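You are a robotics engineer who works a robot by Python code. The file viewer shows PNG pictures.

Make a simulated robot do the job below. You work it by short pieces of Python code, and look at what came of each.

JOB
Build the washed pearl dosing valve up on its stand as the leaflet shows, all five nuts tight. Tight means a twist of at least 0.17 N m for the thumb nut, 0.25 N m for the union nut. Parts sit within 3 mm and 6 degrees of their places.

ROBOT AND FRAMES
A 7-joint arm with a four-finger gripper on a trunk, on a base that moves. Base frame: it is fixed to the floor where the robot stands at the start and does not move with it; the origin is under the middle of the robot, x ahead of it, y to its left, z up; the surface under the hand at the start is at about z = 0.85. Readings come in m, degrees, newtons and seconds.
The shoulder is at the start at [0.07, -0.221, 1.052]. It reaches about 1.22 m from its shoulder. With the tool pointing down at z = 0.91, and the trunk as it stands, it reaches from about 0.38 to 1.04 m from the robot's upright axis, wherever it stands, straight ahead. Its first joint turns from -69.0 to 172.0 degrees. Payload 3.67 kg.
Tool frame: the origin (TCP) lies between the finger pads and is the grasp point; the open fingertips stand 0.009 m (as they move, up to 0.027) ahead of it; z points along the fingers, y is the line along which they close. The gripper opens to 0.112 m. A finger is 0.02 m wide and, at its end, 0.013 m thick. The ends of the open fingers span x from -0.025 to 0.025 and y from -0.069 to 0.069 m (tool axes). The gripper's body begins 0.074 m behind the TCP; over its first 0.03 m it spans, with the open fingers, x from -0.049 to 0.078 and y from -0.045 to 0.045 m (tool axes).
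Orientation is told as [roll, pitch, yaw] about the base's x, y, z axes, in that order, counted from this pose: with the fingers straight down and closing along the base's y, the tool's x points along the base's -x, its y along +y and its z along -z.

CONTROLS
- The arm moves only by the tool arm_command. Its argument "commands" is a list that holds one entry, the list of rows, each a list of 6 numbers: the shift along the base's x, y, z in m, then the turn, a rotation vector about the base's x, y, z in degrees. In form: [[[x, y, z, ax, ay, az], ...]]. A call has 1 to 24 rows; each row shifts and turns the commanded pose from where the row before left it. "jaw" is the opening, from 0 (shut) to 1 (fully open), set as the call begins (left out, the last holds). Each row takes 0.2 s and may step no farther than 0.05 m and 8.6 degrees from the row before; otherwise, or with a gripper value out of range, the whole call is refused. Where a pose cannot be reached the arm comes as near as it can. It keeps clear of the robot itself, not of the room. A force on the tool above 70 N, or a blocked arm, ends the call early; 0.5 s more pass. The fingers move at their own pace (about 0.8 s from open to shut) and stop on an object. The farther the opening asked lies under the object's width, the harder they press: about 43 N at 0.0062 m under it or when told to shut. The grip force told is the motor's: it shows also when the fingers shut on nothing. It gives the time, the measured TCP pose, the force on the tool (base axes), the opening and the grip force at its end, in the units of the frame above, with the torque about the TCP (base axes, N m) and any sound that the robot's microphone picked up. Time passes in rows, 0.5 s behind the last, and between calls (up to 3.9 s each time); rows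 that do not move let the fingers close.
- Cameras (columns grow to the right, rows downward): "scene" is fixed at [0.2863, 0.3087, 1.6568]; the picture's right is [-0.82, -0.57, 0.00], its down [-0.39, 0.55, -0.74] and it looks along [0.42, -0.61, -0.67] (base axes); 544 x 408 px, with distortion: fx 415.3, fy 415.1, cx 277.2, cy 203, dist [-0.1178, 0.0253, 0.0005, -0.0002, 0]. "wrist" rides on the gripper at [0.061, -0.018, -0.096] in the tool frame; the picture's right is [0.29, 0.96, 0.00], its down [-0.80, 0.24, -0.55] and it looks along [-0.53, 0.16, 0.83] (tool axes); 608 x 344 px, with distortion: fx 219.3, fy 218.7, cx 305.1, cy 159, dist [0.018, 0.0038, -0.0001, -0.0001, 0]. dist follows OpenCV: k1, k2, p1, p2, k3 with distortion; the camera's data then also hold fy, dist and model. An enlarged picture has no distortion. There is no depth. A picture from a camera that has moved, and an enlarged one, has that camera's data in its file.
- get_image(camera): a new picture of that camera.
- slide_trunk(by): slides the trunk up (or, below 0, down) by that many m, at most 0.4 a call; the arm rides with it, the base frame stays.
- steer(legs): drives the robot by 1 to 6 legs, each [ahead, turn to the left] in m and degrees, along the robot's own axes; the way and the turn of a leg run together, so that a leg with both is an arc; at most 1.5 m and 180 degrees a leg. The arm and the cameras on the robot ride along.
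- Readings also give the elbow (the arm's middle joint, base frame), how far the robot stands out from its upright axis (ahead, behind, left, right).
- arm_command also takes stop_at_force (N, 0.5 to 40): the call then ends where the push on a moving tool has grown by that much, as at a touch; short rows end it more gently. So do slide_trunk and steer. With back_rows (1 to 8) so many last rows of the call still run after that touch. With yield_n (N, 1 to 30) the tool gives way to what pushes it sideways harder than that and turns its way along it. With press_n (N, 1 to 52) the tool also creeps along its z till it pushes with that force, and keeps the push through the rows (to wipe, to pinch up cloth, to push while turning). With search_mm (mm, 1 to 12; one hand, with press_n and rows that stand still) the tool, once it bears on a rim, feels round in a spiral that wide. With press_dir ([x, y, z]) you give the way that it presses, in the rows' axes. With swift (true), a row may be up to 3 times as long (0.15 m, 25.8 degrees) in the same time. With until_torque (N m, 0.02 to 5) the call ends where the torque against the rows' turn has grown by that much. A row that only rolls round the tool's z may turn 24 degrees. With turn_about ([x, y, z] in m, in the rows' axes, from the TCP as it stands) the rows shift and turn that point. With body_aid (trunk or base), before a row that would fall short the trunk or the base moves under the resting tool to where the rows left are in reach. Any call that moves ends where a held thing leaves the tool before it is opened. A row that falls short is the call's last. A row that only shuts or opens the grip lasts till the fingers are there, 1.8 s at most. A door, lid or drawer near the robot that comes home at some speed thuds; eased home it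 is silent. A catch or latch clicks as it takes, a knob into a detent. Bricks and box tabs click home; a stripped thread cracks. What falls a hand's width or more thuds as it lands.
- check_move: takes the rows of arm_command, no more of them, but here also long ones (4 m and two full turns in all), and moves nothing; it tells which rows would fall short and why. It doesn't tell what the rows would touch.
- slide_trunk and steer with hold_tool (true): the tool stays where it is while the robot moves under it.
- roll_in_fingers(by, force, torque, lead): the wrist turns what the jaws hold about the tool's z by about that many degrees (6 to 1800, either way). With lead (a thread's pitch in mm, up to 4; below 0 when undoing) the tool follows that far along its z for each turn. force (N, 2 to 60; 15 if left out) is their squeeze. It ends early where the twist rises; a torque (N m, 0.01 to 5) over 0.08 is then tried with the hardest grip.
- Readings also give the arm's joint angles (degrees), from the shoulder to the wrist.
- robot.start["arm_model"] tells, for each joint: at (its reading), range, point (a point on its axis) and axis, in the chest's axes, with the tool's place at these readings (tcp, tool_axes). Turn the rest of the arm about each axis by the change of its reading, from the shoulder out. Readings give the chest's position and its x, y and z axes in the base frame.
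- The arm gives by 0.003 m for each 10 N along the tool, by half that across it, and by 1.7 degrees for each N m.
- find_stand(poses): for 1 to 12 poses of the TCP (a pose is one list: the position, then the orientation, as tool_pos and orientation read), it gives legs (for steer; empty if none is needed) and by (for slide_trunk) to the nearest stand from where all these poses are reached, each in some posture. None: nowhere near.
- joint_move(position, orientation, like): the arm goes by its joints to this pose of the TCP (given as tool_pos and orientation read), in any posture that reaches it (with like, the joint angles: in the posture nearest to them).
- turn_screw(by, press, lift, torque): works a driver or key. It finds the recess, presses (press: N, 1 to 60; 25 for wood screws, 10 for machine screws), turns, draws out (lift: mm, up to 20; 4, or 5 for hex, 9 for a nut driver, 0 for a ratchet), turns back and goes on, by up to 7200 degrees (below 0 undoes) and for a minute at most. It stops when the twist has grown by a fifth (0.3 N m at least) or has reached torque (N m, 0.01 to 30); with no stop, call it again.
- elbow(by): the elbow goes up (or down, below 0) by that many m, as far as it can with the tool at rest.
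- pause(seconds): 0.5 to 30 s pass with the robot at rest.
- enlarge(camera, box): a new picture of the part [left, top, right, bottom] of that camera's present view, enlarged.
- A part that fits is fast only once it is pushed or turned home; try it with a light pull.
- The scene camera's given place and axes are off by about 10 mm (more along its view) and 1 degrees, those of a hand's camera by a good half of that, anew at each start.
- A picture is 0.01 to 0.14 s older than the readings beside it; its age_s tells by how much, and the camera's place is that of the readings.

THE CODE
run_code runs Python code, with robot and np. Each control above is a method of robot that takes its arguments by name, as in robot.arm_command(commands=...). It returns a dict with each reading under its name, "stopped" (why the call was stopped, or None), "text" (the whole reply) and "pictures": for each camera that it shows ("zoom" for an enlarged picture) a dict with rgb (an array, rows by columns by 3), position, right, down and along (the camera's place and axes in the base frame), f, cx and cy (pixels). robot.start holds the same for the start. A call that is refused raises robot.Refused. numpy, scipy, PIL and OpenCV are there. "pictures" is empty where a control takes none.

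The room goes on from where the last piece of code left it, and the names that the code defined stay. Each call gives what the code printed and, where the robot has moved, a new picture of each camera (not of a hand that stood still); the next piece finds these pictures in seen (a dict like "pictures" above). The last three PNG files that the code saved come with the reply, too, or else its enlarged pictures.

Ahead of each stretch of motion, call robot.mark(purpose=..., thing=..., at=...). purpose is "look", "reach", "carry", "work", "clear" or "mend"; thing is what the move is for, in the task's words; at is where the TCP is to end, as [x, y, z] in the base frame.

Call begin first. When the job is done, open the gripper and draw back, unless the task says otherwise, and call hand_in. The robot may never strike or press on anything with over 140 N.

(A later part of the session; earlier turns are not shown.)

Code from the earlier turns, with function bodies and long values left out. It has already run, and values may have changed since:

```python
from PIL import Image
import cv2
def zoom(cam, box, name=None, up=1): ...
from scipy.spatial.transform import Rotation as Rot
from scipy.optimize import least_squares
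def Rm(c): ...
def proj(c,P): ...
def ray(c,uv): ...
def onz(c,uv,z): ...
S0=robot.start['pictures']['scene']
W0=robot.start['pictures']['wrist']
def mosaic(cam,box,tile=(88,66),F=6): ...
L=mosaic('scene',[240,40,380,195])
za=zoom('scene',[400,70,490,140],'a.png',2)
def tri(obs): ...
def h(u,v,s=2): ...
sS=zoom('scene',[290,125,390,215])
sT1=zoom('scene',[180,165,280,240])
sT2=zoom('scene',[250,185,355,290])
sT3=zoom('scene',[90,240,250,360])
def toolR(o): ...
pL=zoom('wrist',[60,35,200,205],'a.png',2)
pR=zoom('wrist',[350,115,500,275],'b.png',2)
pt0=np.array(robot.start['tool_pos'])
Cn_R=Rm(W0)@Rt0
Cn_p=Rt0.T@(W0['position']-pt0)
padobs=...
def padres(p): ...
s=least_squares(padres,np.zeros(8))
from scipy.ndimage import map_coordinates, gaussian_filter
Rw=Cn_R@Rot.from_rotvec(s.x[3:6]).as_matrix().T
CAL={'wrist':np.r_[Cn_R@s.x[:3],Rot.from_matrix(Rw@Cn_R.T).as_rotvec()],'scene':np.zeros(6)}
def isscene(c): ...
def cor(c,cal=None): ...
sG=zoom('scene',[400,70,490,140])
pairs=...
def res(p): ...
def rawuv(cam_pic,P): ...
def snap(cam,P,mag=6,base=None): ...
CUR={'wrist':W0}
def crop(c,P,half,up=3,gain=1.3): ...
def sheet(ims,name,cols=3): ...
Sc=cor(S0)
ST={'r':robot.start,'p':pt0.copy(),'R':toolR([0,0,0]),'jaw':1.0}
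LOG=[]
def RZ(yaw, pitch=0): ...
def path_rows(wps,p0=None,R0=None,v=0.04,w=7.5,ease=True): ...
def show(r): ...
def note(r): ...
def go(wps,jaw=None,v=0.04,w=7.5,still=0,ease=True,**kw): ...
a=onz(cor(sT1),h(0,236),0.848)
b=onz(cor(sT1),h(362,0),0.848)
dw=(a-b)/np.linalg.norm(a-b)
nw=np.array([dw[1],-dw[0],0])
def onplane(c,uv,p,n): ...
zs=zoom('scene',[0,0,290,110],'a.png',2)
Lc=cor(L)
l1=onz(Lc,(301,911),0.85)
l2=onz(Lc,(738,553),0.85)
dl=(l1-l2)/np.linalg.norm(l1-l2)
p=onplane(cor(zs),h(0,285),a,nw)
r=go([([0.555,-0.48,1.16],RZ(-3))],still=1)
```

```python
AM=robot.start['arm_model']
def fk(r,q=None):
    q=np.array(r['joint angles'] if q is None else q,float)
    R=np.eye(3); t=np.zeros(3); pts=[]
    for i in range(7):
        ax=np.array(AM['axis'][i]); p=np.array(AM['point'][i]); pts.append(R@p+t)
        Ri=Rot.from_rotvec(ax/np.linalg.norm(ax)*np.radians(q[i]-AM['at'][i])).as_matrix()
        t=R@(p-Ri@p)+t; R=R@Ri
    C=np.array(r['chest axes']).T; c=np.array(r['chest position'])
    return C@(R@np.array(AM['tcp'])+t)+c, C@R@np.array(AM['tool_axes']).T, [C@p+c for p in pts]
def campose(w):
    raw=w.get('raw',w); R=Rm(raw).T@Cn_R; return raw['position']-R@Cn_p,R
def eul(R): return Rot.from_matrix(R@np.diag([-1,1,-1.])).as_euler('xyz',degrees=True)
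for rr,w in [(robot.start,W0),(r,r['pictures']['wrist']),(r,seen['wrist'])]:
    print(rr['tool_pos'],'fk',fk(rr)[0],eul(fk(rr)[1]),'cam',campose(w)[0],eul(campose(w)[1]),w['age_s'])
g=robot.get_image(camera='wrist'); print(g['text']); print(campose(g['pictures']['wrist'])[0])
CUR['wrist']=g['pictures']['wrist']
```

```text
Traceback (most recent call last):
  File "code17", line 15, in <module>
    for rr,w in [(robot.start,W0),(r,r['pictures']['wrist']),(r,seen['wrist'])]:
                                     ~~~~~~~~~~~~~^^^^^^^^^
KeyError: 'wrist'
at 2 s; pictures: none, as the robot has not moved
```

```python
print(r['pictures'].keys())
for rr,w in [(robot.start,W0),(r,seen['wrist'])]:
    print(rr['tool_pos'],'fk',fk(rr)[0],eul(fk(rr)[1]),'cam',campose(w)[0],eul(campose(w)[1]),w['age_s'])
g=robot.get_image(camera='wrist'); print(g['text']); print(g.keys(),campose(g['pictures']['wrist'])[0])
CUR['wrist']=g['pictures']['wrist']
```

```text
dict_keys([])
[0.4432, -0.5351, 1.2013] fk [ 0.4437 -0.5344  1.2022] [-0.0215 -0.0002  0.0211] cam [ 0.4432 -0.5351  1.2013] [ 0.1  0.1 -0. ] 0.037
[0.5583, -0.4794, 1.1608] fk [ 0.557  -0.4782  1.1606] [ 0.1556  0.1249 -2.9191] cam [ 0.5558 -0.4789  1.1581] [ 0.3158  0.4356 -2.9073] 0.028
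taken
dict_keys(['stopped', 'text', 'taken', 'pictures']) [ 0.5558 -0.4789  1.1581]
at 2 s; pictures: none, as the robot has not moved
```

```python
from scipy.optimize import minimize
def rect(c,P,half=0.024,res=0.00015):
    n=int(round(2*half/res)); g=(np.arange(n)-(n-1)/2)*res
    X,Y=np.meshgrid(g,g)   # picture right = -y, up = +x
    pts=np.c_[P[0]-Y.ravel(),P[1]-X.ravel(),np.full(n*n,P[2])]
    uv=proj(c,pts).astype(np.float32)
    return cv2.remap(c['rgb'],uv[:,0].reshape(n,n),uv[:,1].reshape(n,n),cv2.INTER_CUBIC)
def fitcirc(c,P,radii,search=0.003,dr=0.0005,arcs=None,res=0.0001,offs=None,sig=1.5):
    """circles in a level plane at P's height; returns centre, radii, overlay"""
    P=np.array(P,float); radii=np.array(radii,float)
    offs=np.zeros((len(radii),2)) if offs is None else np.array(offs)
    half=max(radii+np.linalg.norm(offs,axis=1))+search+0.002
    im=rect(c,P,half,res); n=im.shape[0]; m=(n-1)/2
    f=np.sqrt(im.astype(np.float32)+4)
    gx=np.stack([gaussian_filter(f[...,k],sig,order=(0,1)) for k in range(3)],-1); gy=np.stack([gaussian_filter(f[...,k],sig,order=(1,0)) for k in range(3)],-1)
    ths=[]
    for k in range(len(radii)):
        a0,a1=(0,360) if arcs is None or arcs[k] is None else arcs[k]
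        ths.append(np.radians(np.linspace(a0,a1,90,endpoint=False)))
    def sc1(dx,dy,r,k):
        th=ths[k]; dx=np.atleast_1d(dx)[:,None]; dy=np.atleast_1d(dy)[:,None]
        u=(m-(dy+offs[k,1]+r*np.sin(th))/res).astype(np.float32); v=(m-(dx+offs[k,0]+r*np.cos(th))/res).astype(np.float32)
        a=cv2.remap(gx,u,v,cv2.INTER_LINEAR)*(-np.sin(th))[None,:,None]+cv2.remap(gy,u,v,cv2.INTER_LINEAR)*(-np.cos(th))[None,:,None]
        return (np.linalg.norm(a,axis=2)**0.7).mean(1)
    g=np.arange(-search,search+1e-9,0.00015); DX,DY=[a.ravel() for a in np.meshgrid(g,g)]
    tot=0; best=[]
    for k,r0 in enumerate(radii):
        rs=r0+np.linspace(-dr,dr,max(1,int(2*dr/0.00015)+1)) if dr>0 else [r0]
        S=np.array([sc1(DX,DY,r,k) for r in rs]); tot=tot+S.max(0); best.append(np.array(rs)[S.argmax(0)])
    i=np.argmax(tot); x0=np.r_[DX[i],DY[i],[b[i] for b in best]]*1000
    if dr>0:
        fun=lambda x:-sum(sc1(x[0]/1000,x[1]/1000,x[2+k]/1000,k)[0] for k in range(len(radii)))
    else:
        fun=lambda x:-sum(sc1(x[0]/1000,x[1]/1000,radii[k],k)[0] for k in range(len(radii)))+np.sum((x[2:]-radii*1000)**2)
    o=minimize(fun,x0,method='Nelder-Mead',options=dict(initial_simplex=np.vstack([x0,x0+0.1*np.eye(len(x0))]),xatol=0.01,fatol=1e-4))
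    x=o.x/1000; Q=P+np.r_[x[:2],0]
    ov=(255*(im/255.)**(1/1.4)).astype(np.uint8)
    for k in range(len(radii)):
        for t in ths[k][::3]:
            cv2.circle(ov,(int(round(m-(x[1]+offs[k,1]+x[2+k]*np.sin(t))/res)),int(round(m-(x[0]+offs[k,0]+x[2+k]*np.cos(t))/res))),1,(0,255,0),-1)
    return Q,x[2:],cv2.resize(ov,(300,300),interpolation=cv2.INTER_AREA)
def lab(im,t):
    im=im.copy(); cv2.putText(im,t,(4,16),0,0.55,(255,255,0),1,cv2.LINE_AA); return im
FE={ # name: [centre of top face], radii
'union':[onz(cor(sT2),h(429,344),0.870),[.019,.008]],
'nut1':[onz(cor(sT1),h(541,263),0.865),[.0105,.0037]],
'nut2':[onz(cor(sT1),h(349,664),0.865),[.0105,.0037]],
'nut3':[onz(cor(sT2),h(277,517),0.865),[.0105,.0037]],
'nut4':[onz(cor(sT3),h(763,683),0.865),[.0105,.0037]],
'sp1':[onz(cor(sT1),h(910,294),0.886),[.0064]],
'sp2':[onz(cor(sT1),h(769,404),0.886),[.0064]],
'sp3':[onz(cor(sT1),h(619,521),0.886),[.0064]],
'sp4':[onz(cor(sT1),h(460,644),0.886),[.0064]],
'blue':[onz(cor(sT1),h(253,465),0.855),[.013,.005]],
'white':[onz(cor(sT3),h(512,221),0.858),[.015,.005]],
'red':[onz(cor(sT3),h(750,203),0.853),[.013,.008]],
'piston':[onz(cor(sT3),h(892,129),0.864),[.016,.0045]],
'brass':[onz(cor(sT3),h(542,394),0.872),[.009,.005]],
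'tube':[onz(cor(sT3),h(586,540),0.90),[.02,.0175]],
'cap':[onz(cor(sT3),h(241,257),0.864),[.0098,.0075]],
'plate':[onz(cor(sT2),h(79,402),0.864),[.016,.005]],
'pin':[onz(cor(sT2),h(270,633),0.895),[.0055]],
'tail':[onz(cor(sT2),h(786,320),0.888),[.0045]],
'bore':[onz(cor(sS),h(532,351),0.962),[.0135]],
}
ZS={k:snap('scene',v[0]) for k,v in FE.items()}
ovs=[]
for k,v in FE.items():
    Q,rr,ov=fitcirc(ZS[k],v[0],v[1],dr=0.001,search=0.002); print(k,Q,rr*1000); ovs.append(lab(ov,k)); v[0]=Q; v[1]=list(rr)
sheet(ovs,'a.png',5)
```

```text
union [ 0.6893 -0.3237  0.87  ] [18.7914  8.031 ]
nut1 [ 0.922  -0.3638  0.865 ] [10.5019  3.3007]
nut2 [ 0.8647 -0.2205  0.865 ] [10.4753  3.4675]
nut3 [ 0.6896 -0.2356  0.865 ] [10.257   3.5498]
nut4 [0.6584 0.0505 0.865 ] [10.22    3.6328]
sp1 [ 0.8191 -0.3926  0.886 ] [6.5648]
sp2 [ 0.8234 -0.3374  0.886 ] [6.5105]
sp3 [ 0.8279 -0.2823  0.886 ] [6.4748]
sp4 [ 0.8326 -0.227   0.886 ] [6.43]
blue [ 0.9401 -0.2665  0.855 ] [13.0729  4.4666]
white [ 0.8622 -0.034   0.858 ] [15.0541  4.5157]
red [ 0.799  -0.0939  0.853 ] [12.8911  7.4417]
piston [ 0.7721 -0.1458  0.864 ] [16.0607  4.4216]
brass [0.7893 0.0174 0.872 ] [8.8838 4.6207]
tube [0.7218 0.0577 0.9   ] [20.0897 18.0197]
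cap [0.9266 0.036  0.864 ] [9.6638 7.3016]
plate [ 0.7739 -0.2383  0.864 ] [16.0016  4.8467]
pin [ 0.6507 -0.1772  0.895 ] [5.527]
tail [ 0.5891 -0.3885  0.888 ] [4.4209]
bore [ 0.6669 -0.543   0.962 ] [14.1396]
at 2 s; pictures: a.png
```

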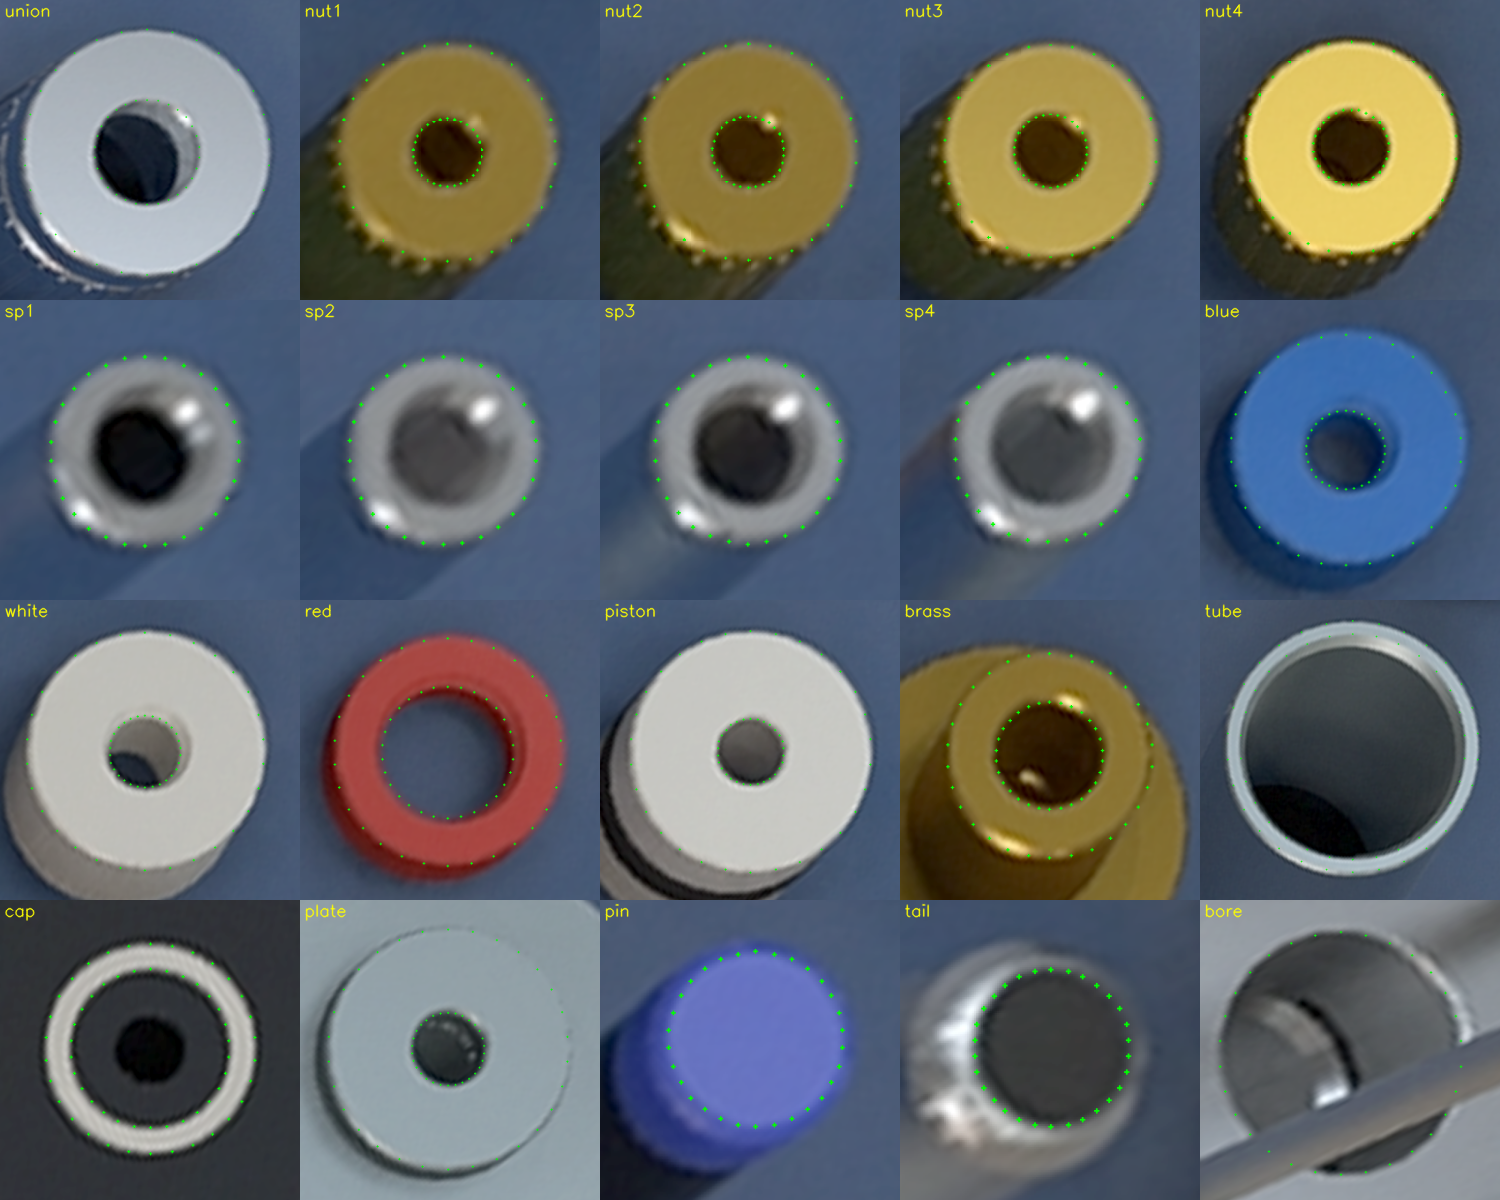

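```python
OBS=[]   # (view, feature, normalised xy, sigma)
VIEWS={}
def nxy(c,P):
    q=Rm(c)@(np.array(P)-c['position']); return q[:2]/q[2]
def addobs(view,name,c,P=None,uv=None,sig=0.00025):
    if uv is not None: xy=np.array([(uv[0]-c['cx'])/c['f'],(uv[1]-c['cy'])/c['f']])
    else: xy=nxy(c,P)
    OBS[:]=[o for o in OBS if not(o[0]==view and o[1]==name)]
    OBS.append((view,name,xy,sig))
for k,v in FE.items(): addobs('S',k,ZS[k],v[0])
def newview(name):
    g=robot.get_image(camera='wrist'); CUR['wrist']=g['pictures']['wrist']
    VIEWS[name]=dict(cmd=(ST['p'].copy(),ST['R'].copy()),r=ST['r'],w=CUR['wrist']); CUR['name']=name
VIEWS['v0']=dict(cmd=(pt0.copy(),toolR([0,0,0])),r=robot.start,w=W0)
newview('v1')
def wfit(names,search=0.005,name='a.png',dr=0.0003,add=True,view=None):
    ovs=[]; out={}
    for k in names:
        v=FE[k]; z=snap('wrist',v[0],mag=min(6,max(2.5,np.linalg.norm(v[0]-CUR['wrist']['position'])/(max(v[1])*2+0.02)*1.2)))
        Q,rr,ov=fitcirc(z,v[0],v[1],dr=dr,search=search,sig=2.5); ovs.append(lab(ov,k)); print(k,(Q-v[0])[:2]*1000,rr*1000); out[k]=(z,Q)
        if add: addobs(CUR['name'],k,z,Q)
    sheet(ovs,name,5); return out
o1=wfit(['union','nut1','nut2','nut4','sp1','sp2','sp3','blue','tail','bore'],search=0.007)
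w1=snap('wrist',[0.667,-0.56,1.0],mag=3); Image.fromarray(w1['rgb']).resize((1216,688),Image.LANCZOS).save('b.png')
g1=snap('scene',ST['p']+[0,0,0.04],mag=4.5); Image.fromarray((255*(g1['rgb']/255.)**(1/1.6)).astype(np.uint8)).resize((1088,816),Image.LANCZOS).save('c.png')
```

```text
union [-1.9676 -4.9346] [18.6453  7.8553]
nut1 [-5.0949 -6.905 ] [10.4259  3.1813]
nut2 [-3.3557 -7.4445] [9.9221 3.6251]
nut4 [-2.0489 -5.9332] [10.5261  3.182 ]
sp1 [-3.7713 -4.8952] [6.4036]
sp2 [-3.4342 -5.5505] [6.4682]
sp3 [-3.4214 -5.9483] [6.4594]
blue [-4.7571 -7.4416] [13.0983  4.3687]
tail [-1.4813 -2.4994] [4.3755]
bore [-2.008   0.1991] [14.1301]
at 2 s; pictures: a.png, b.png, c.png
```

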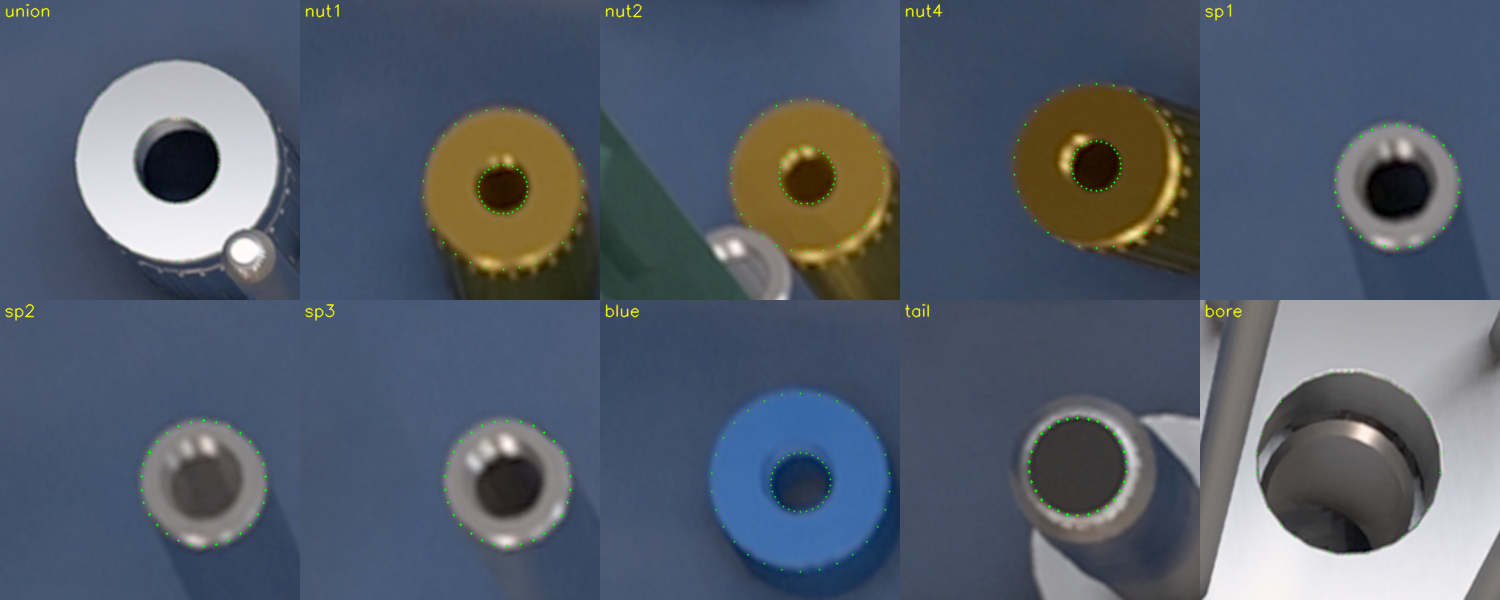

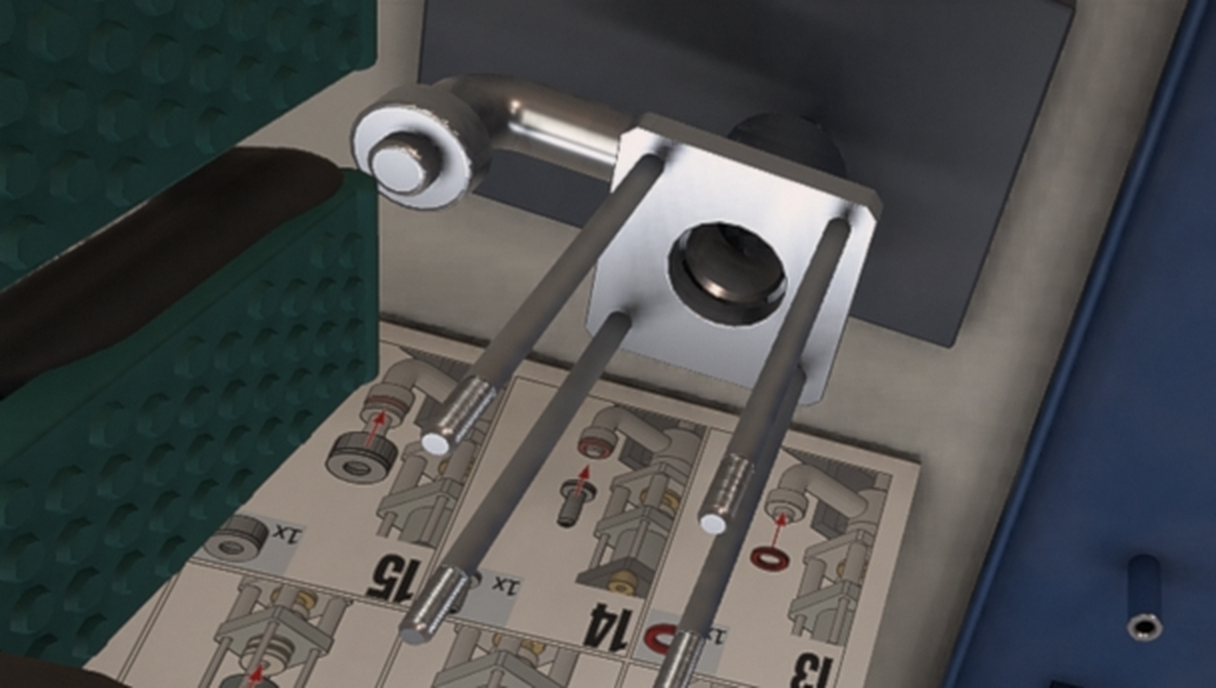

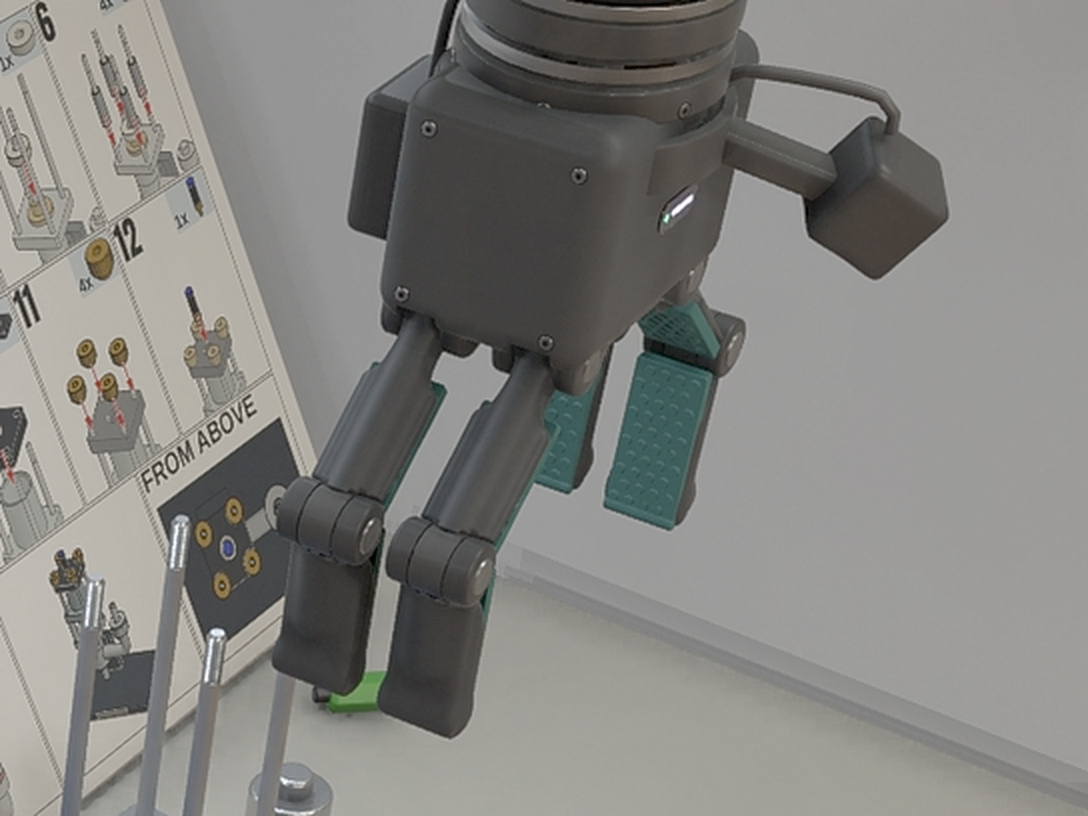

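```python
zr=1.077
FE['rodA']=[onz(g1,h(93,582),zr),[.0018]]; FE['rodB']=[onz(g1,h(180,519),zr),[.0018]]; FE['rodC']=[onz(g1,h(217,633),zr),[.0018]]
FE['rodD']=[onz(cor(sS),h(682,33),zr),[.0018]]
FE['port']=[onz(cor(sS),h(675,240),0.964),[.005]]
FE['ndl']=[onz(cor(sT2),h(650,158),0.951),[.002]]
zA=cor(zoom('scene',[310,115,400,183]))
zold=cor(za) 
ims=[]
for k in ['rodA','rodB','rodC','rodD','port','ndl']:
    z=snap('scene',FE[k][0]) if k!='rodD' else cor(sS)
    ZS[k]=z; c=crop(z,FE[k][0],25*z['f']/2490,up=6*2490/z['f'],gain=1.0); ZS[k+'c']=c; ims.append(lab(c['rgb'],k))
WS={}
for k,uv in [('rodB',(413,635)),('rodC',(713,523)),('rodD',(435,442)),('port',(396,170))]:
    P=onz(w1,h(*uv),FE[k][0][2]); z=snap('wrist',P); c=crop(z,P,37,up=4,gain=1.0); WS[k]=c; ims.append(lab(c['rgb'],k))
P=onz(o1['union'][0],proj(o1['union'][0],FE['ndl'][0])[0],0.951); z=snap('wrist',P); WS['ndl']=crop(z,P,37,up=4,gain=1.0); ims.append(lab(WS['ndl']['rgb'],'ndl'))
ims=[cv2.copyMakeBorder(i[:300,:300],0,max(0,300-i.shape[0]),0,max(0,300-i.shape[1]),cv2.BORDER_CONSTANT) for i in ims]
sheet(ims,'a.png',4)
gp=snap('scene',ST['p']+[0,0,0.02]); gpc=crop(gp,ST['p']+[0,0,0.025],(200,180),up=3,gain=1.6); Image.fromarray(gpc['rgb']).save('b.png')
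```

```text
at 2 s; pictures: a.png, b.png
```

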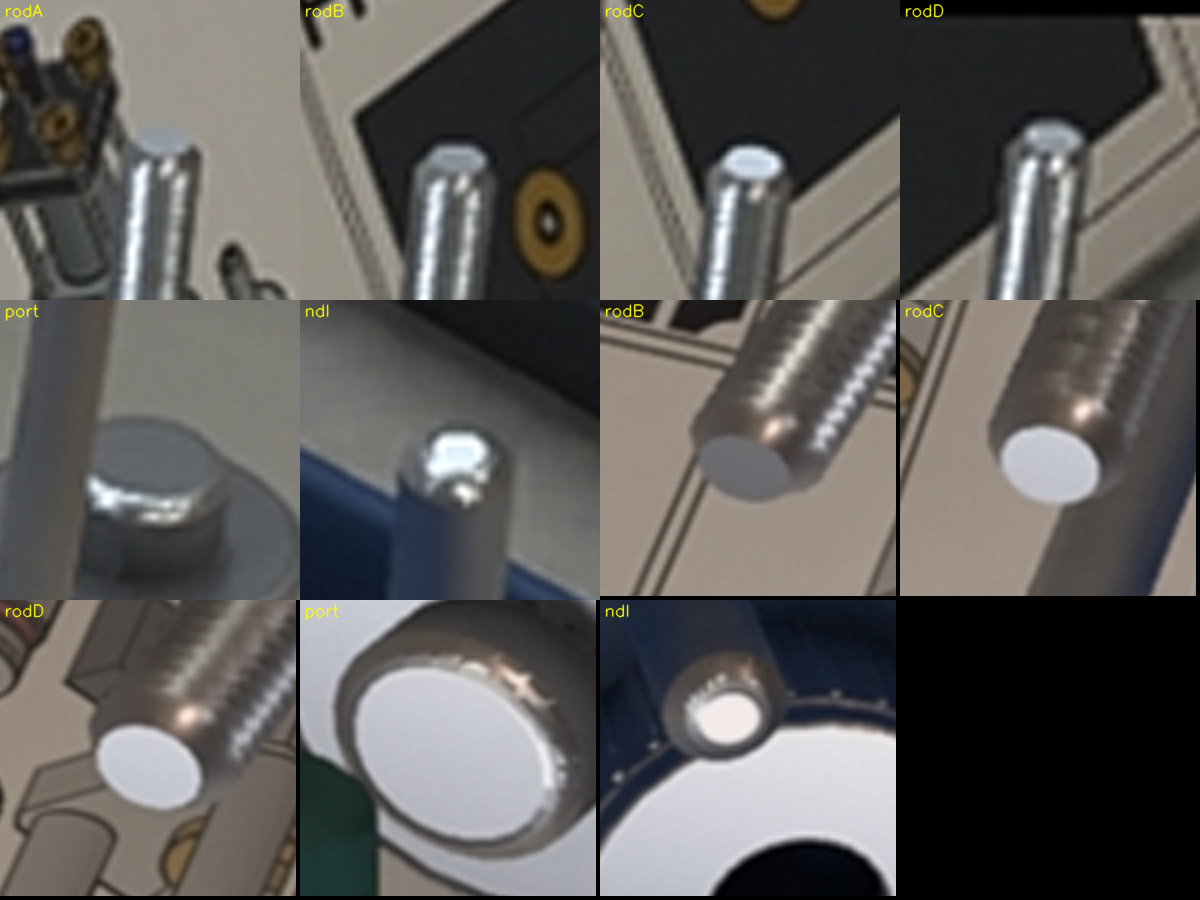

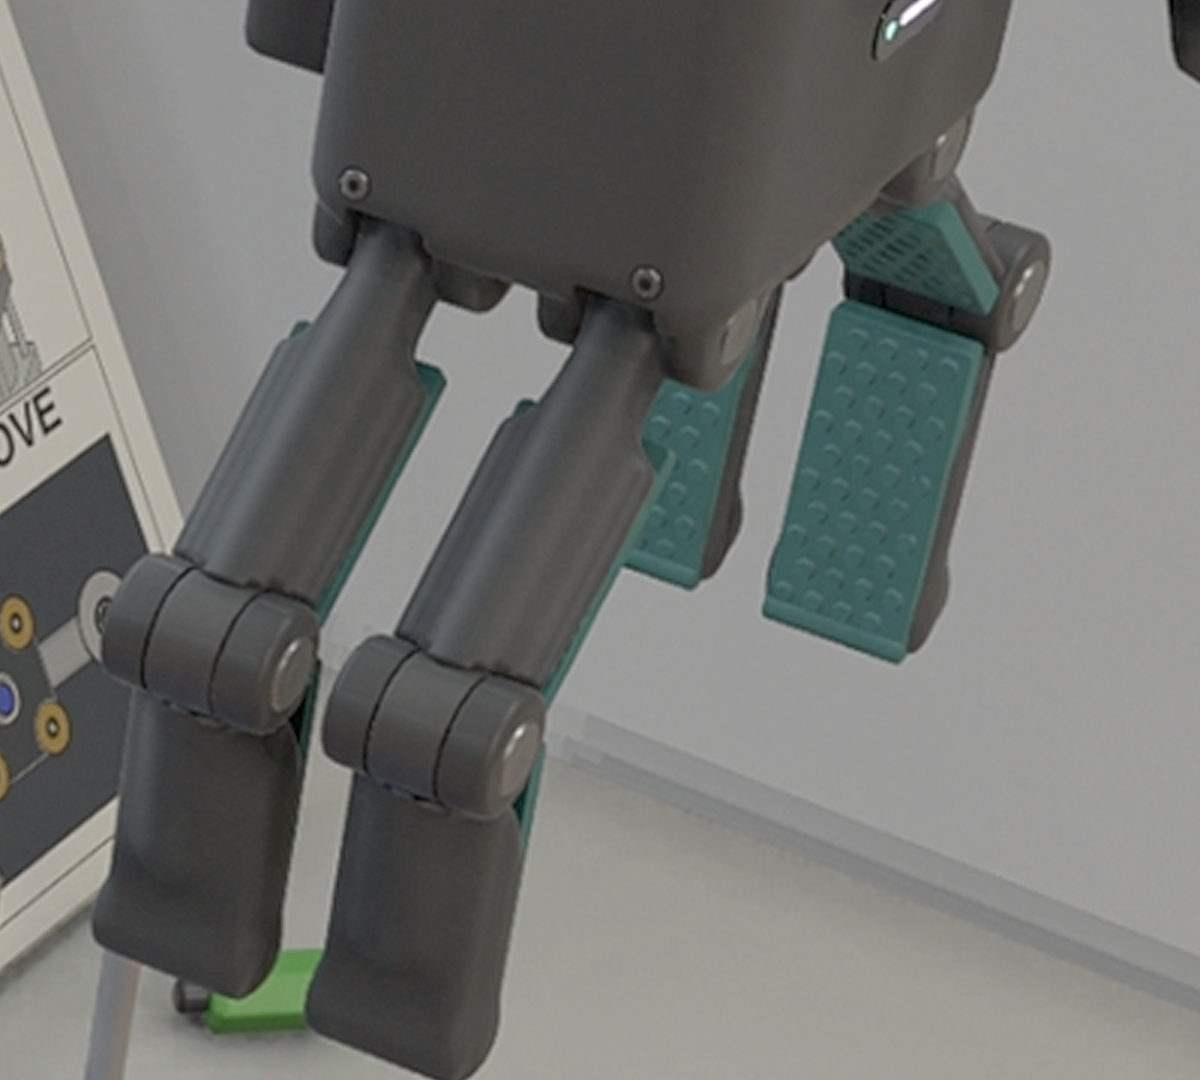

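```python
for k,uv in dict(rodA=(161,141),rodB=(157,159),rodC=(151,161),rodD=(151,134),port=(153,154),ndl=(156,155)).items(): addobs('S',k,ZS[k+'c'],uv=uv)
for k,uv in dict(rodB=(145,168),rodC=(150,164),rodD=(149,167),port=(150,154),ndl=(129,118)).items(): addobs('v1',k,WS[k],uv=uv,sig=0.0005)
OBS[:]=[(v,k,xy,0.0005 if v=='v1' else s_) for v,k,xy,s_ in OBS]
for k,o in pairs.items():
    if k in FE and k not in('rodA','rodC','rodD'): addobs('v0',k,o[1][0],uv=o[1][1],sig=0.0015)
TOBS=[] # scene sightings of points fixed on the hand: (view, tool point or name, xy, sigma)
def addt(view,t,c,uv,sig): TOBS.append((view,t,np.array([(uv[0]-c['cx'])/c['f'],(uv[1]-c['cy'])/c['f']]),sig))
addt('v1',(0.005,-0.0562,0.009),gpc,(763,613),0.0006); addt('v1',(0.025,-0.0562,0.009),gpc,(903,662),0.0006); addt('v1',(-0.005,-0.0562,0.009),gpc,(697,588),0.0006)
addt('v0',(-0.025,-0.0562,0.009),sG,h(411,436),0.0008); addt('v0',(0.025,-0.0562,0.009),sG,h(654,505),0.0008)
addt('v1','s-',gpc,(354,184),0.0003); addt('v1','s+',gpc,(646,283),0.0003); addt('v0','s-',sG,h(400,187),0.0004); addt('v0','s+',sG,h(613,245),0.0004)
PADS=[(np.array([(uv[0]-z['cx'])/z['f'],(uv[1]-z['cy'])/z['f']]),x,s_) for z,uv,(x,s_) in padobs]
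def orth(R): U,_,Vt=np.linalg.svd(R); return U@Vt
MOUNT={'p':Cn_p+s.x[:3],'R':orth(Rw)}
SCN={'p':cor(S0)['position'],'R':orth(Rm(cor(S0)))}
SCREW=np.array([0.02,0.033,-0.075])
GROUPS=[['sp1','sp2','sp3','sp4'],['nut1','nut2','nut3','nut4'],['rodA','rodB','rodC','rodD']]
def rv(v): return Rot.from_rotvec(v).as_matrix()
def bundle(verbose=True):
    global SCREW
    vs=list(VIEWS); cnt={}
    for v,k,_,_ in OBS: cnt[k]=cnt.get(k,0)+1
    ks=[k for k in cnt]
    for v in vs: VIEWS[v].setdefault('pose',VIEWS[v]['cmd'])
    n0=18; iv={v:n0+6*i for i,v in enumerate(vs)}; ik={k:n0+6*len(vs)+3*i for i,k in enumerate(ks)}
    x0=np.zeros(n0+6*len(vs)+3*len(ks))
    pri={}
    for v in vs:
        V=VIEWS[v]; f_=fk(V['r']); pri[v]=[(np.array(V['r']['tool_pos']),toolR(V['r']['orientation']),0.0012,0.003),(f_[0],orth(f_[1]),0.0015,0.004)]
    def unpack(x):
        return (SCN['p']+x[:3],rv(x[3:6])@SCN['R'],MOUNT['p']+x[6:9],rv(x[9:12])@MOUNT['R'],
          {v:(VIEWS[v]['pose'][0]+x[i:i+3],rv(x[i+3:i+6])@VIEWS[v]['pose'][1]) for v,i in iv.items()},{k:FE[k][0]+x[i:i+3] for k,i in ik.items()})
    def rlog(R): return np.array([R[2,1]-R[1,2],R[0,2]-R[2,0],R[1,0]-R[0,1]])/2
    def f(x,names=None):
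        sp,sR,mp,mR,T,P=unpack(x); out=[]
        def add(n,a):
            out.append(np.atleast_1d(a))
            if names is not None: names.append((n,np.atleast_1d(a)))
        for v,k,xy,sg in OBS:
            q=sR@(P[k]-sp) if v=='S' else mR@(T[v][1].T@(P[k]-T[v][0])-mp)
            add(v+':'+k,(q[:2]/q[2]-xy)/sg)
        sc=SCREW+x[12:15]
        for v,t,xy,sg in TOBS:
            if isinstance(t,str): t=sc*[1 if t=='s+' else -1,1,1]
            q=sR@(T[v][0]+T[v][1]@np.array(t)-sp); add(v+':hand',(q[:2]/q[2]-xy)/sg)
        for xy,xx,s_ in PADS:
            q=mR@(np.array([xx-np.sign(xx)*np.sign(abs(xx)-0.015)*0.0002,s_*0.0562,0.009])-mp); add('pad',(q[:2]/q[2]-xy)/0.002)
        for v in vs:
            for p,R,sp_,sr in pri[v]: add(v+':read',np.r_[(T[v][0]-p)/sp_,rlog(T[v][1]@R.T)/sr])
            if VIEWS[v].get('usecmd',True):
                p,R=VIEWS[v]['cmd']; add(v+':cmd',np.r_[(T[v][0]-p-x[15:18])/0.0007,rlog(T[v][1]@R.T)/0.002])
        add('scn',np.r_[(sp-S0['position'])/0.012,rlog(sR@Rm(S0).T)/0.017]); add('mnt',np.r_[(mp-[0.061,-0.018,-0.096])/0.007,rlog(mR@Cn_R.T)/0.011])
        add('scr',(sc-[0.02,0.033,-0.075])/0.01); add('off',x[15:18]/0.0015)
        for k in ks: add('p'+k,x[ik[k]:ik[k]+3]/[0.05,0.05,0.05 if cnt[k]>1 else 0.001])
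        for G in GROUPS:
            z=np.array([P[k][2] for k in G if k in P]); add('lev',(z-z.mean())/0.0002)
        A,B,C,D=[P['rod'+c][:2] for c in 'ABCD']
        add('sq',np.r_[(A+D-B-C)/0.0002,((A+B+C+D)/4-P['bore'][:2])/0.0002,((A-D)-np.array([[0,1],[-1,0]])@(C-B))/0.0002])
        return np.concatenate(out)
    o=least_squares(f,x0,loss='soft_l1',x_scale=0.001)
    nm=[]; f(o.x,nm)
    sp,sR,mp,mR,T,P=unpack(o.x)
    SCN.update(p=sp,R=sR); MOUNT.update(p=mp,R=mR); SCREW=SCREW+o.x[12:15]
    for v in vs: VIEWS[v]['pose']=T[v]
    for k in ks: FE[k][0]=P[k]
    R0=orth(Rm(S0)); CAL['scene']=np.r_[R0@(sp-S0['position']),Rot.from_matrix(sR@R0.T).as_rotvec()]
    cov=np.linalg.inv(o.jac.T@o.jac); sd=np.sqrt(np.diag(cov))
    if verbose:
        print('cost',o.cost,'mount',mp,sd[6:9]*1000,np.degrees(sd[9:12]),'off',o.x[15:18]*1000,'screw',SCREW); print('big',[(n,np.round(a,1)) for n,a in nm if np.abs(a).max()>2.2])
        for v in vs[-6:]: print(v,'true-cmd',(T[v][0]-VIEWS[v]['cmd'][0])*1000,eul(T[v][1]),'sd',sd[iv[v]:iv[v]+3]*1000)
        if verbose>1:
            for k in ks: print(k,P[k],np.round(sd[ik[k]:ik[k]+3]*1000,1),cnt[k])
def setpose(pose):
    CUR['pose']=pose
def cor(c,cal=None):
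    raw=c.get('raw',c); d=dict(raw); d['raw']=raw
    if isscene(raw): p,R=SCN['p'],SCN['R']
    else:
        T=None
        for V in VIEWS.values():
            if np.allclose(V['w']['position'],raw['position'],atol=1e-6) and np.allclose(V['w']['right'],raw['right'],atol=1e-6): T=V.get('pose',V['cmd'])
        if T is None: T=campose(raw)
        p=T[0]+T[1]@MOUNT['p']; R=MOUNT['R']@T[1].T
    d['position']=p; d['right'],d['down'],d['along']=R
    return d
bundle(2)
```

```text
cost 19.242459410453307 mount [ 0.0546 -0.0095 -0.0931] [0.2373 0.3169 0.2078] [0.1185 0.1203 0.0825] off [0.9526 0.5261 0.0678] screw [ 0.019   0.0415 -0.0868]
big [('prodA', array([-0. , -0. ,  2.7]))]
v0 true-cmd [0.5217 0.2743 0.1942] [-0.0116 -0.0505 -0.0586] sd [0.7565 0.7162 0.7133]
v1 true-cmd [ 1.8094  0.9226 -0.0432] [ 0.1011  0.0832 -2.8905] sd [0.7874 0.7295 0.6721]
union [ 0.692  -0.3297  0.8704] [1.3 1.1 1. ] 3
nut1 [ 0.926  -0.371   0.8648] [1.9 1.4 1. ] 3
nut2 [ 0.8681 -0.2277  0.8649] [1.9 1.5 1. ] 2
nut3 [ 0.6924 -0.2425  0.8649] [1.4 1.5 1. ] 1
nut4 [0.6602 0.0425 0.8648] [1.7 2.1 1. ] 2
sp1 [ 0.8218 -0.3985  0.8867] [1.6 1.2 1. ] 3
sp2 [ 0.8261 -0.3436  0.8867] [1.6 1.2 1. ] 3
sp3 [ 0.8303 -0.2887  0.8867] [1.7 1.3 1. ] 3
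sp4 [ 0.8348 -0.2336  0.8867] [1.8 1.5 1. ] 2
blue [ 0.9438 -0.2736  0.8551] [2.1 1.5 1.1] 3
white [ 0.8648 -0.0415  0.858 ] [2.1 2.2 1. ] 1
red [ 0.8016 -0.1012  0.853 ] [1.8 2.1 1. ] 1
piston [ 0.7746 -0.153   0.864 ] [1.7 2.  1. ] 1
brass [0.7914 0.0097 0.872 ] [2.  2.2 1. ] 1
tube [0.7233 0.0498 0.9   ] [1.9 2.2 1. ] 1
cap [0.9292 0.0284 0.864 ] [2.4 2.3 1. ] 1
plate [ 0.7757 -0.244   0.8658] [1.7 1.5 1.3] 2
pin [ 0.6529 -0.1842  0.895 ] [1.4 1.9 1. ] 1
tail [ 0.5913 -0.3927  0.8895] [1.1 1.  1. ] 3
bore [ 0.6679 -0.5441  0.965 ] [1.1 0.8 0.9] 3
rodA [ 0.6925 -0.5248  1.0797] [1.1 0.8 0.7] 1
rodB [ 0.6871 -0.5686  1.0798] [1.1 0.8 0.7] 2
rodC [ 0.6487 -0.5194  1.0798] [1.  0.8 0.7] 2
rodD [ 0.6433 -0.5632  1.0798] [1.  0.8 0.7] 2
port [ 0.658  -0.6195  0.9671] [1.2 1.  1.1] 3
ndl [ 0.6376 -0.3735  0.9532] [1.1 1.  0.8] 3
at 2 s; pictures: none, as the robot has not moved
```

```python
def toolray(c,uv,view):
    c=cor(c); p,R=VIEWS[view]['pose']; return R.T@(c['position']-p),R.T@ray(c,uv)
def trir(rays):
    A=np.zeros((3,3)); b=np.zeros(3)
    for o,d in rays: M=np.eye(3)-np.outer(d,d); A+=M; b+=M@o
    P=np.linalg.solve(A,b); return P,[round(1000*np.linalg.norm(np.cross(P-o,d)),2) for o,d in rays]
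def mir(r_,m=(1,-1,1)): return r_[0]*m,r_[1]*m
def tplane(r_,ax,val): o,d=r_; return o+d*(val-o[ax])/d[ax]
print('knuckle cap',trir([toolray(gpc,(519,753),'v1'),mir(toolray(gpc,(1029,290),'v1'))]))
print('knuckle cap w',trir([toolray(gpc,(519,753),'v1'),toolray(pR,h(965,353),'v0')]), trir([toolray(gpc,(1029,290),'v1'),toolray(pL,h(146,115),'v0')]))
print('pivot cap',trir([toolray(gpc,(737,335),'v1'),mir(toolray(gpc,(945,155),'v1'))]))
K=trir([toolray(gpc,(519,753),'v1'),toolray(pR,h(965,353),'v0')])[0]
print('inner cap',tplane(toolray(gpc,(295,668),'v1'),1,K[1]))
def drawtool(c,pose,segs,col=(255,255,0)):
    im=c['rgb'].copy(); c=cor(c)
    for sg in segs:
        uv=proj(c,pose[0]+np.array(sg)@pose[1].T); cv2.polylines(im,[np.int32(uv*16)],False,col,1,cv2.LINE_AA,4)
    return im
t=np.linspace(0,2*np.pi,40)
segs=[np.c_[np.full(40,x),sy*K[1]+0.008*np.cos(t),K[2]+0.008*np.sin(t)] for x in(-0.026,-0.004,0.004,0.026) for sy in (1,)]
def box(x0,x1,y0,y1,z0,z1):
    return [[(x0,y0,z),(x1,y0,z),(x1,y1,z),(x0,y1,z),(x0,y0,z)] for z in(z0,z1)]+[[(x,y,z0),(x,y,z1)] for x in(x0,x1) for y in(y0,y1)]
segs+=box(0.005,0.025,0.0562,0.069,-0.03,0.009)
Image.fromarray(drawtool(gpc,VIEWS['v1']['pose'],segs)).save('a.png')
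g1c=crop(g1,ST['p']+[0,0,0.06],(250,200),up=2,gain=1.6)
Image.fromarray(drawtool(g1c,VIEWS['v1']['pose'],box(-0.032,0.032,-0.042,0.042,-0.135,-0.08)+box(0.052,0.058,-0.012,-0.007,-0.096,-0.09))).save('b.png')
```

```text
knuckle cap (array([ 0.026 ,  0.0692, -0.04  ]), [np.float64(0.06), np.float64(0.06)])
knuckle cap w (array([ 0.0257,  0.0683, -0.0393]), [np.float64(0.09), np.float64(0.09)]) (array([ 0.0265, -0.0681, -0.0406]), [np.float64(0.2), np.float64(0.2)])
pivot cap (array([ 0.0258,  0.0277, -0.0764]), [np.float64(0.01), np.float64(0.01)])
inner cap [-0.0042  0.0683 -0.0395]
at 2 s; pictures: a.png, b.png
```

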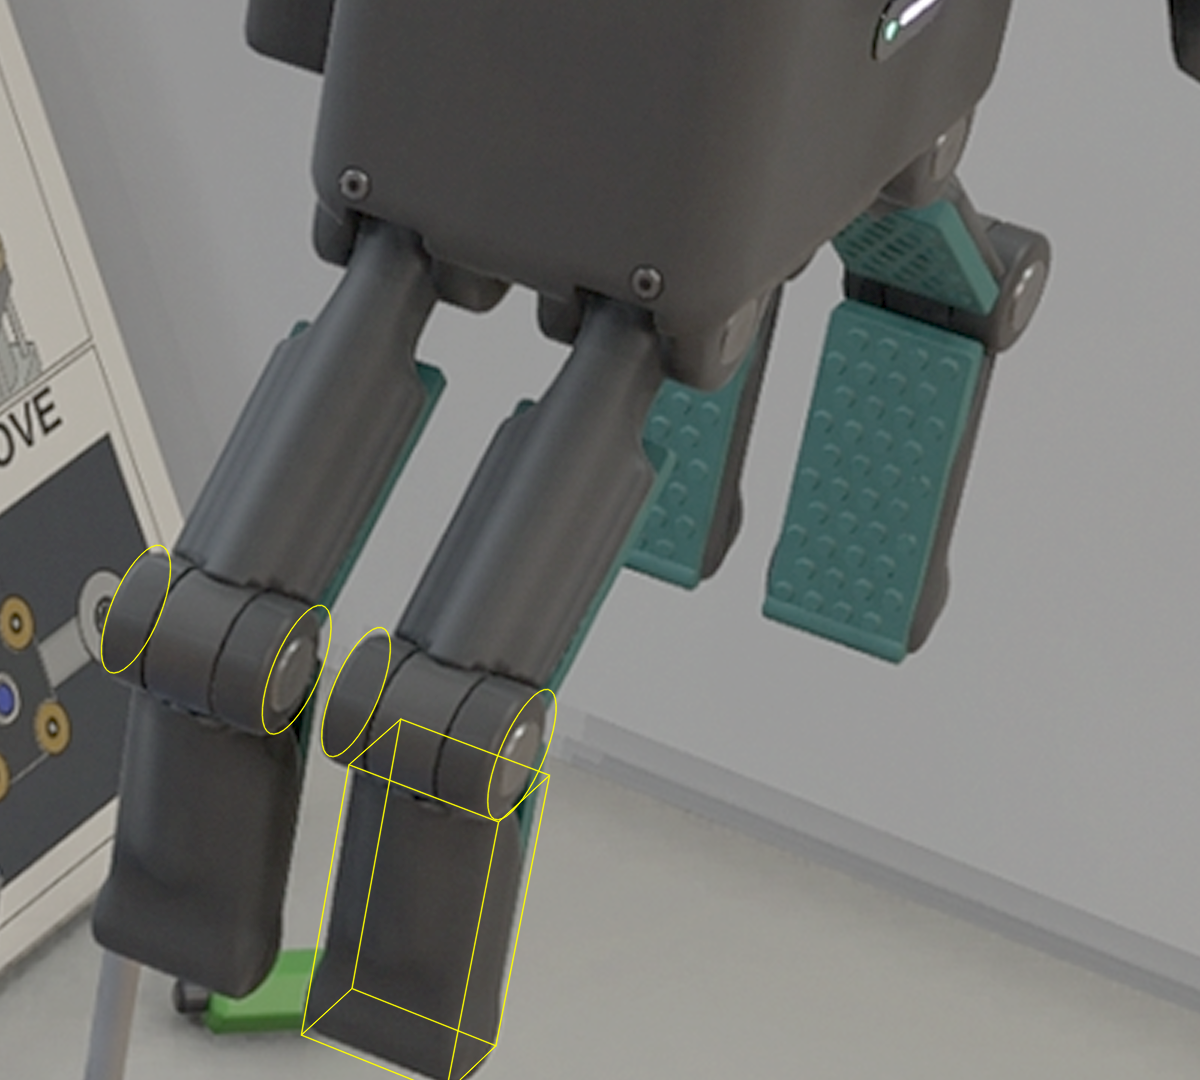

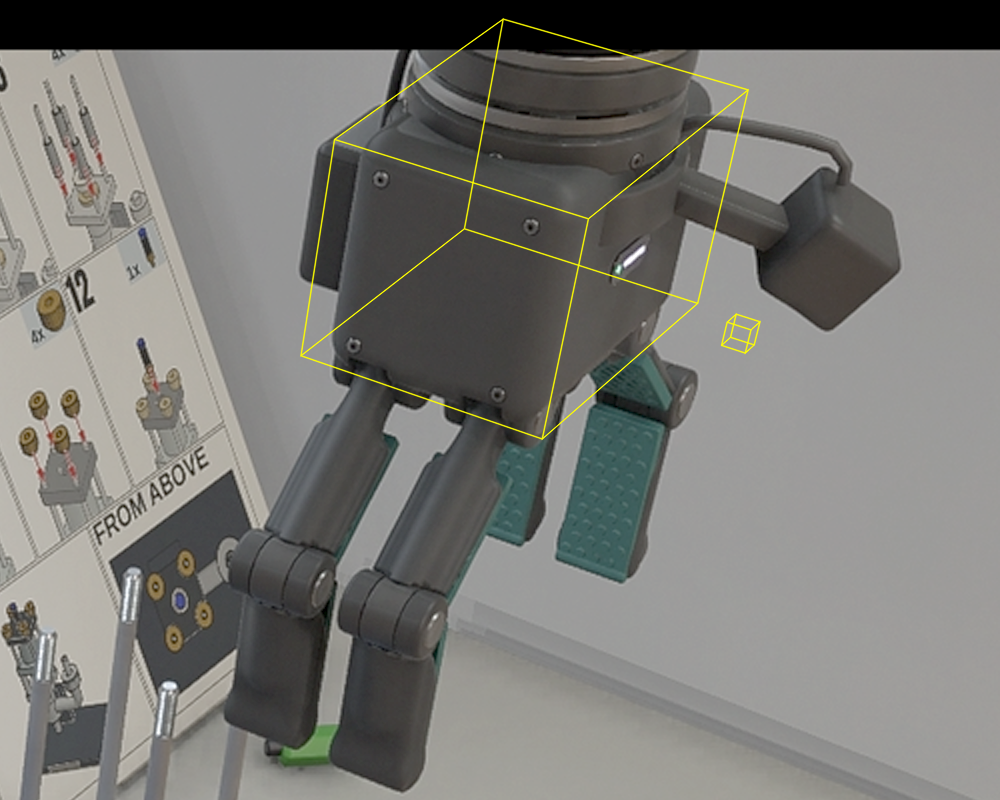

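```python
def tipz(w): return -0.0767+np.sqrt(0.055**2-(w/2+0.0126-0.0277)**2)+0.049
YS=-7.0
ERR=np.array([0.0015,0.0008,0.0])   # true minus commanded
def tcp_for(P,yaw,s=0.0,z=None,t=0.0):
    p=np.array(P,float)-RZ(yaw)@np.array([s,t,0]); 
    if z is not None: p[2]=z
    return p
robot.mark(purpose='reach',thing='needle',at=[0.659,-0.376,0.968])
pg=tcp_for(FE['ndl'][0],YS,0.0213,1.0)-ERR
r=go([(pg+[-0.015,-0.015,0.04],RZ(YS)),(pg,None)],jaw=0.026,still=1)
newview('v2')
```

```text
t 3.6 pos [0.6585, -0.3769, 1.0007] ori [-0.3, 0.1, -6.9] F [0.1, -0.3, 0.6] T [-0.01, -0.02, -0.04] open 0.0252 grip 0.1 stopped None
at 4 s; pictures: scene, wrist
```

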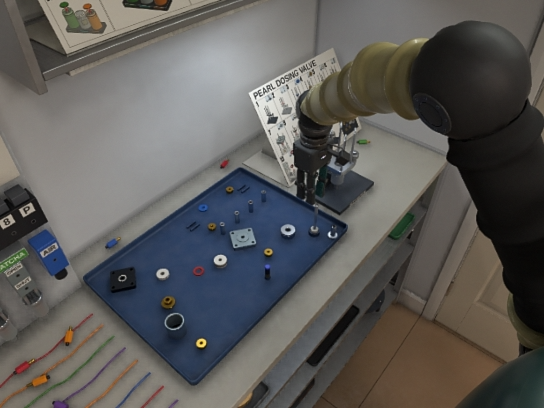

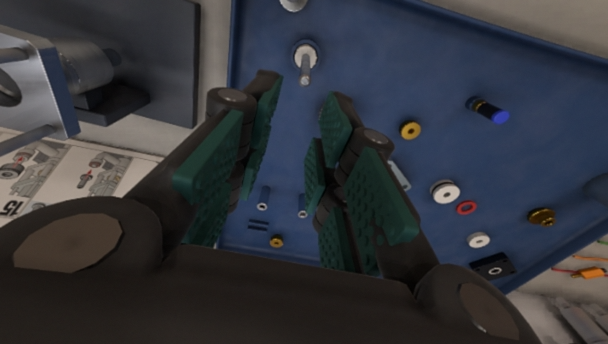

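```python
VIEWS['v2']['pose']=(ST['p']+ERR,ST['R'])
o2=wfit(['nut3','piston','red','white','brass','cap','pin','sp1','sp2','nut1'],search=0.006)
z=snap('wrist',FE['ndl'][0]); WS['ndl']=crop(z,FE['ndl'][0],(130,130),up=2,gain=1.0); 
gp2=snap('scene',ST['p']+[0,0,0.02]); gpc2=crop(gp2,ST['p']+[0,0,0.02],(150,190),up=3,gain=1.6); Image.fromarray(gpc2['rgb']).save('b.png')
wf=snap('wrist',ST['p']+[-0.02,0,-0.027],mag=3.5); wfc=crop(wf,ST['p']+[-0.02,0,-0.027],(280,160),up=2,gain=1.4)
sheet([WS['ndl'],wfc],'c.png',1)
```

```text
nut3 [1.3765 1.2927] [10.4094  3.5115]
piston [2.707  3.5017] [16.2917  4.4765]
red [3.446  4.9616] [13.1371  7.474 ]
white [4.9497 4.8464] [15.3875  4.9899]
brass [ 3.2753 -0.1092] [9.0982 4.4034]
cap [5.3388 3.1367] [9.8097 7.3804]
pin [ 0.0877 -1.7067] [6.3346]
sp1 [ 1.7779 -0.2799] [6.5578]
sp2 [2.1417 0.1271] [6.5634]
nut1 [ 2.7572 -0.2606] [10.6457  3.2312]
at 4 s; pictures: a.png, b.png, c.png
```

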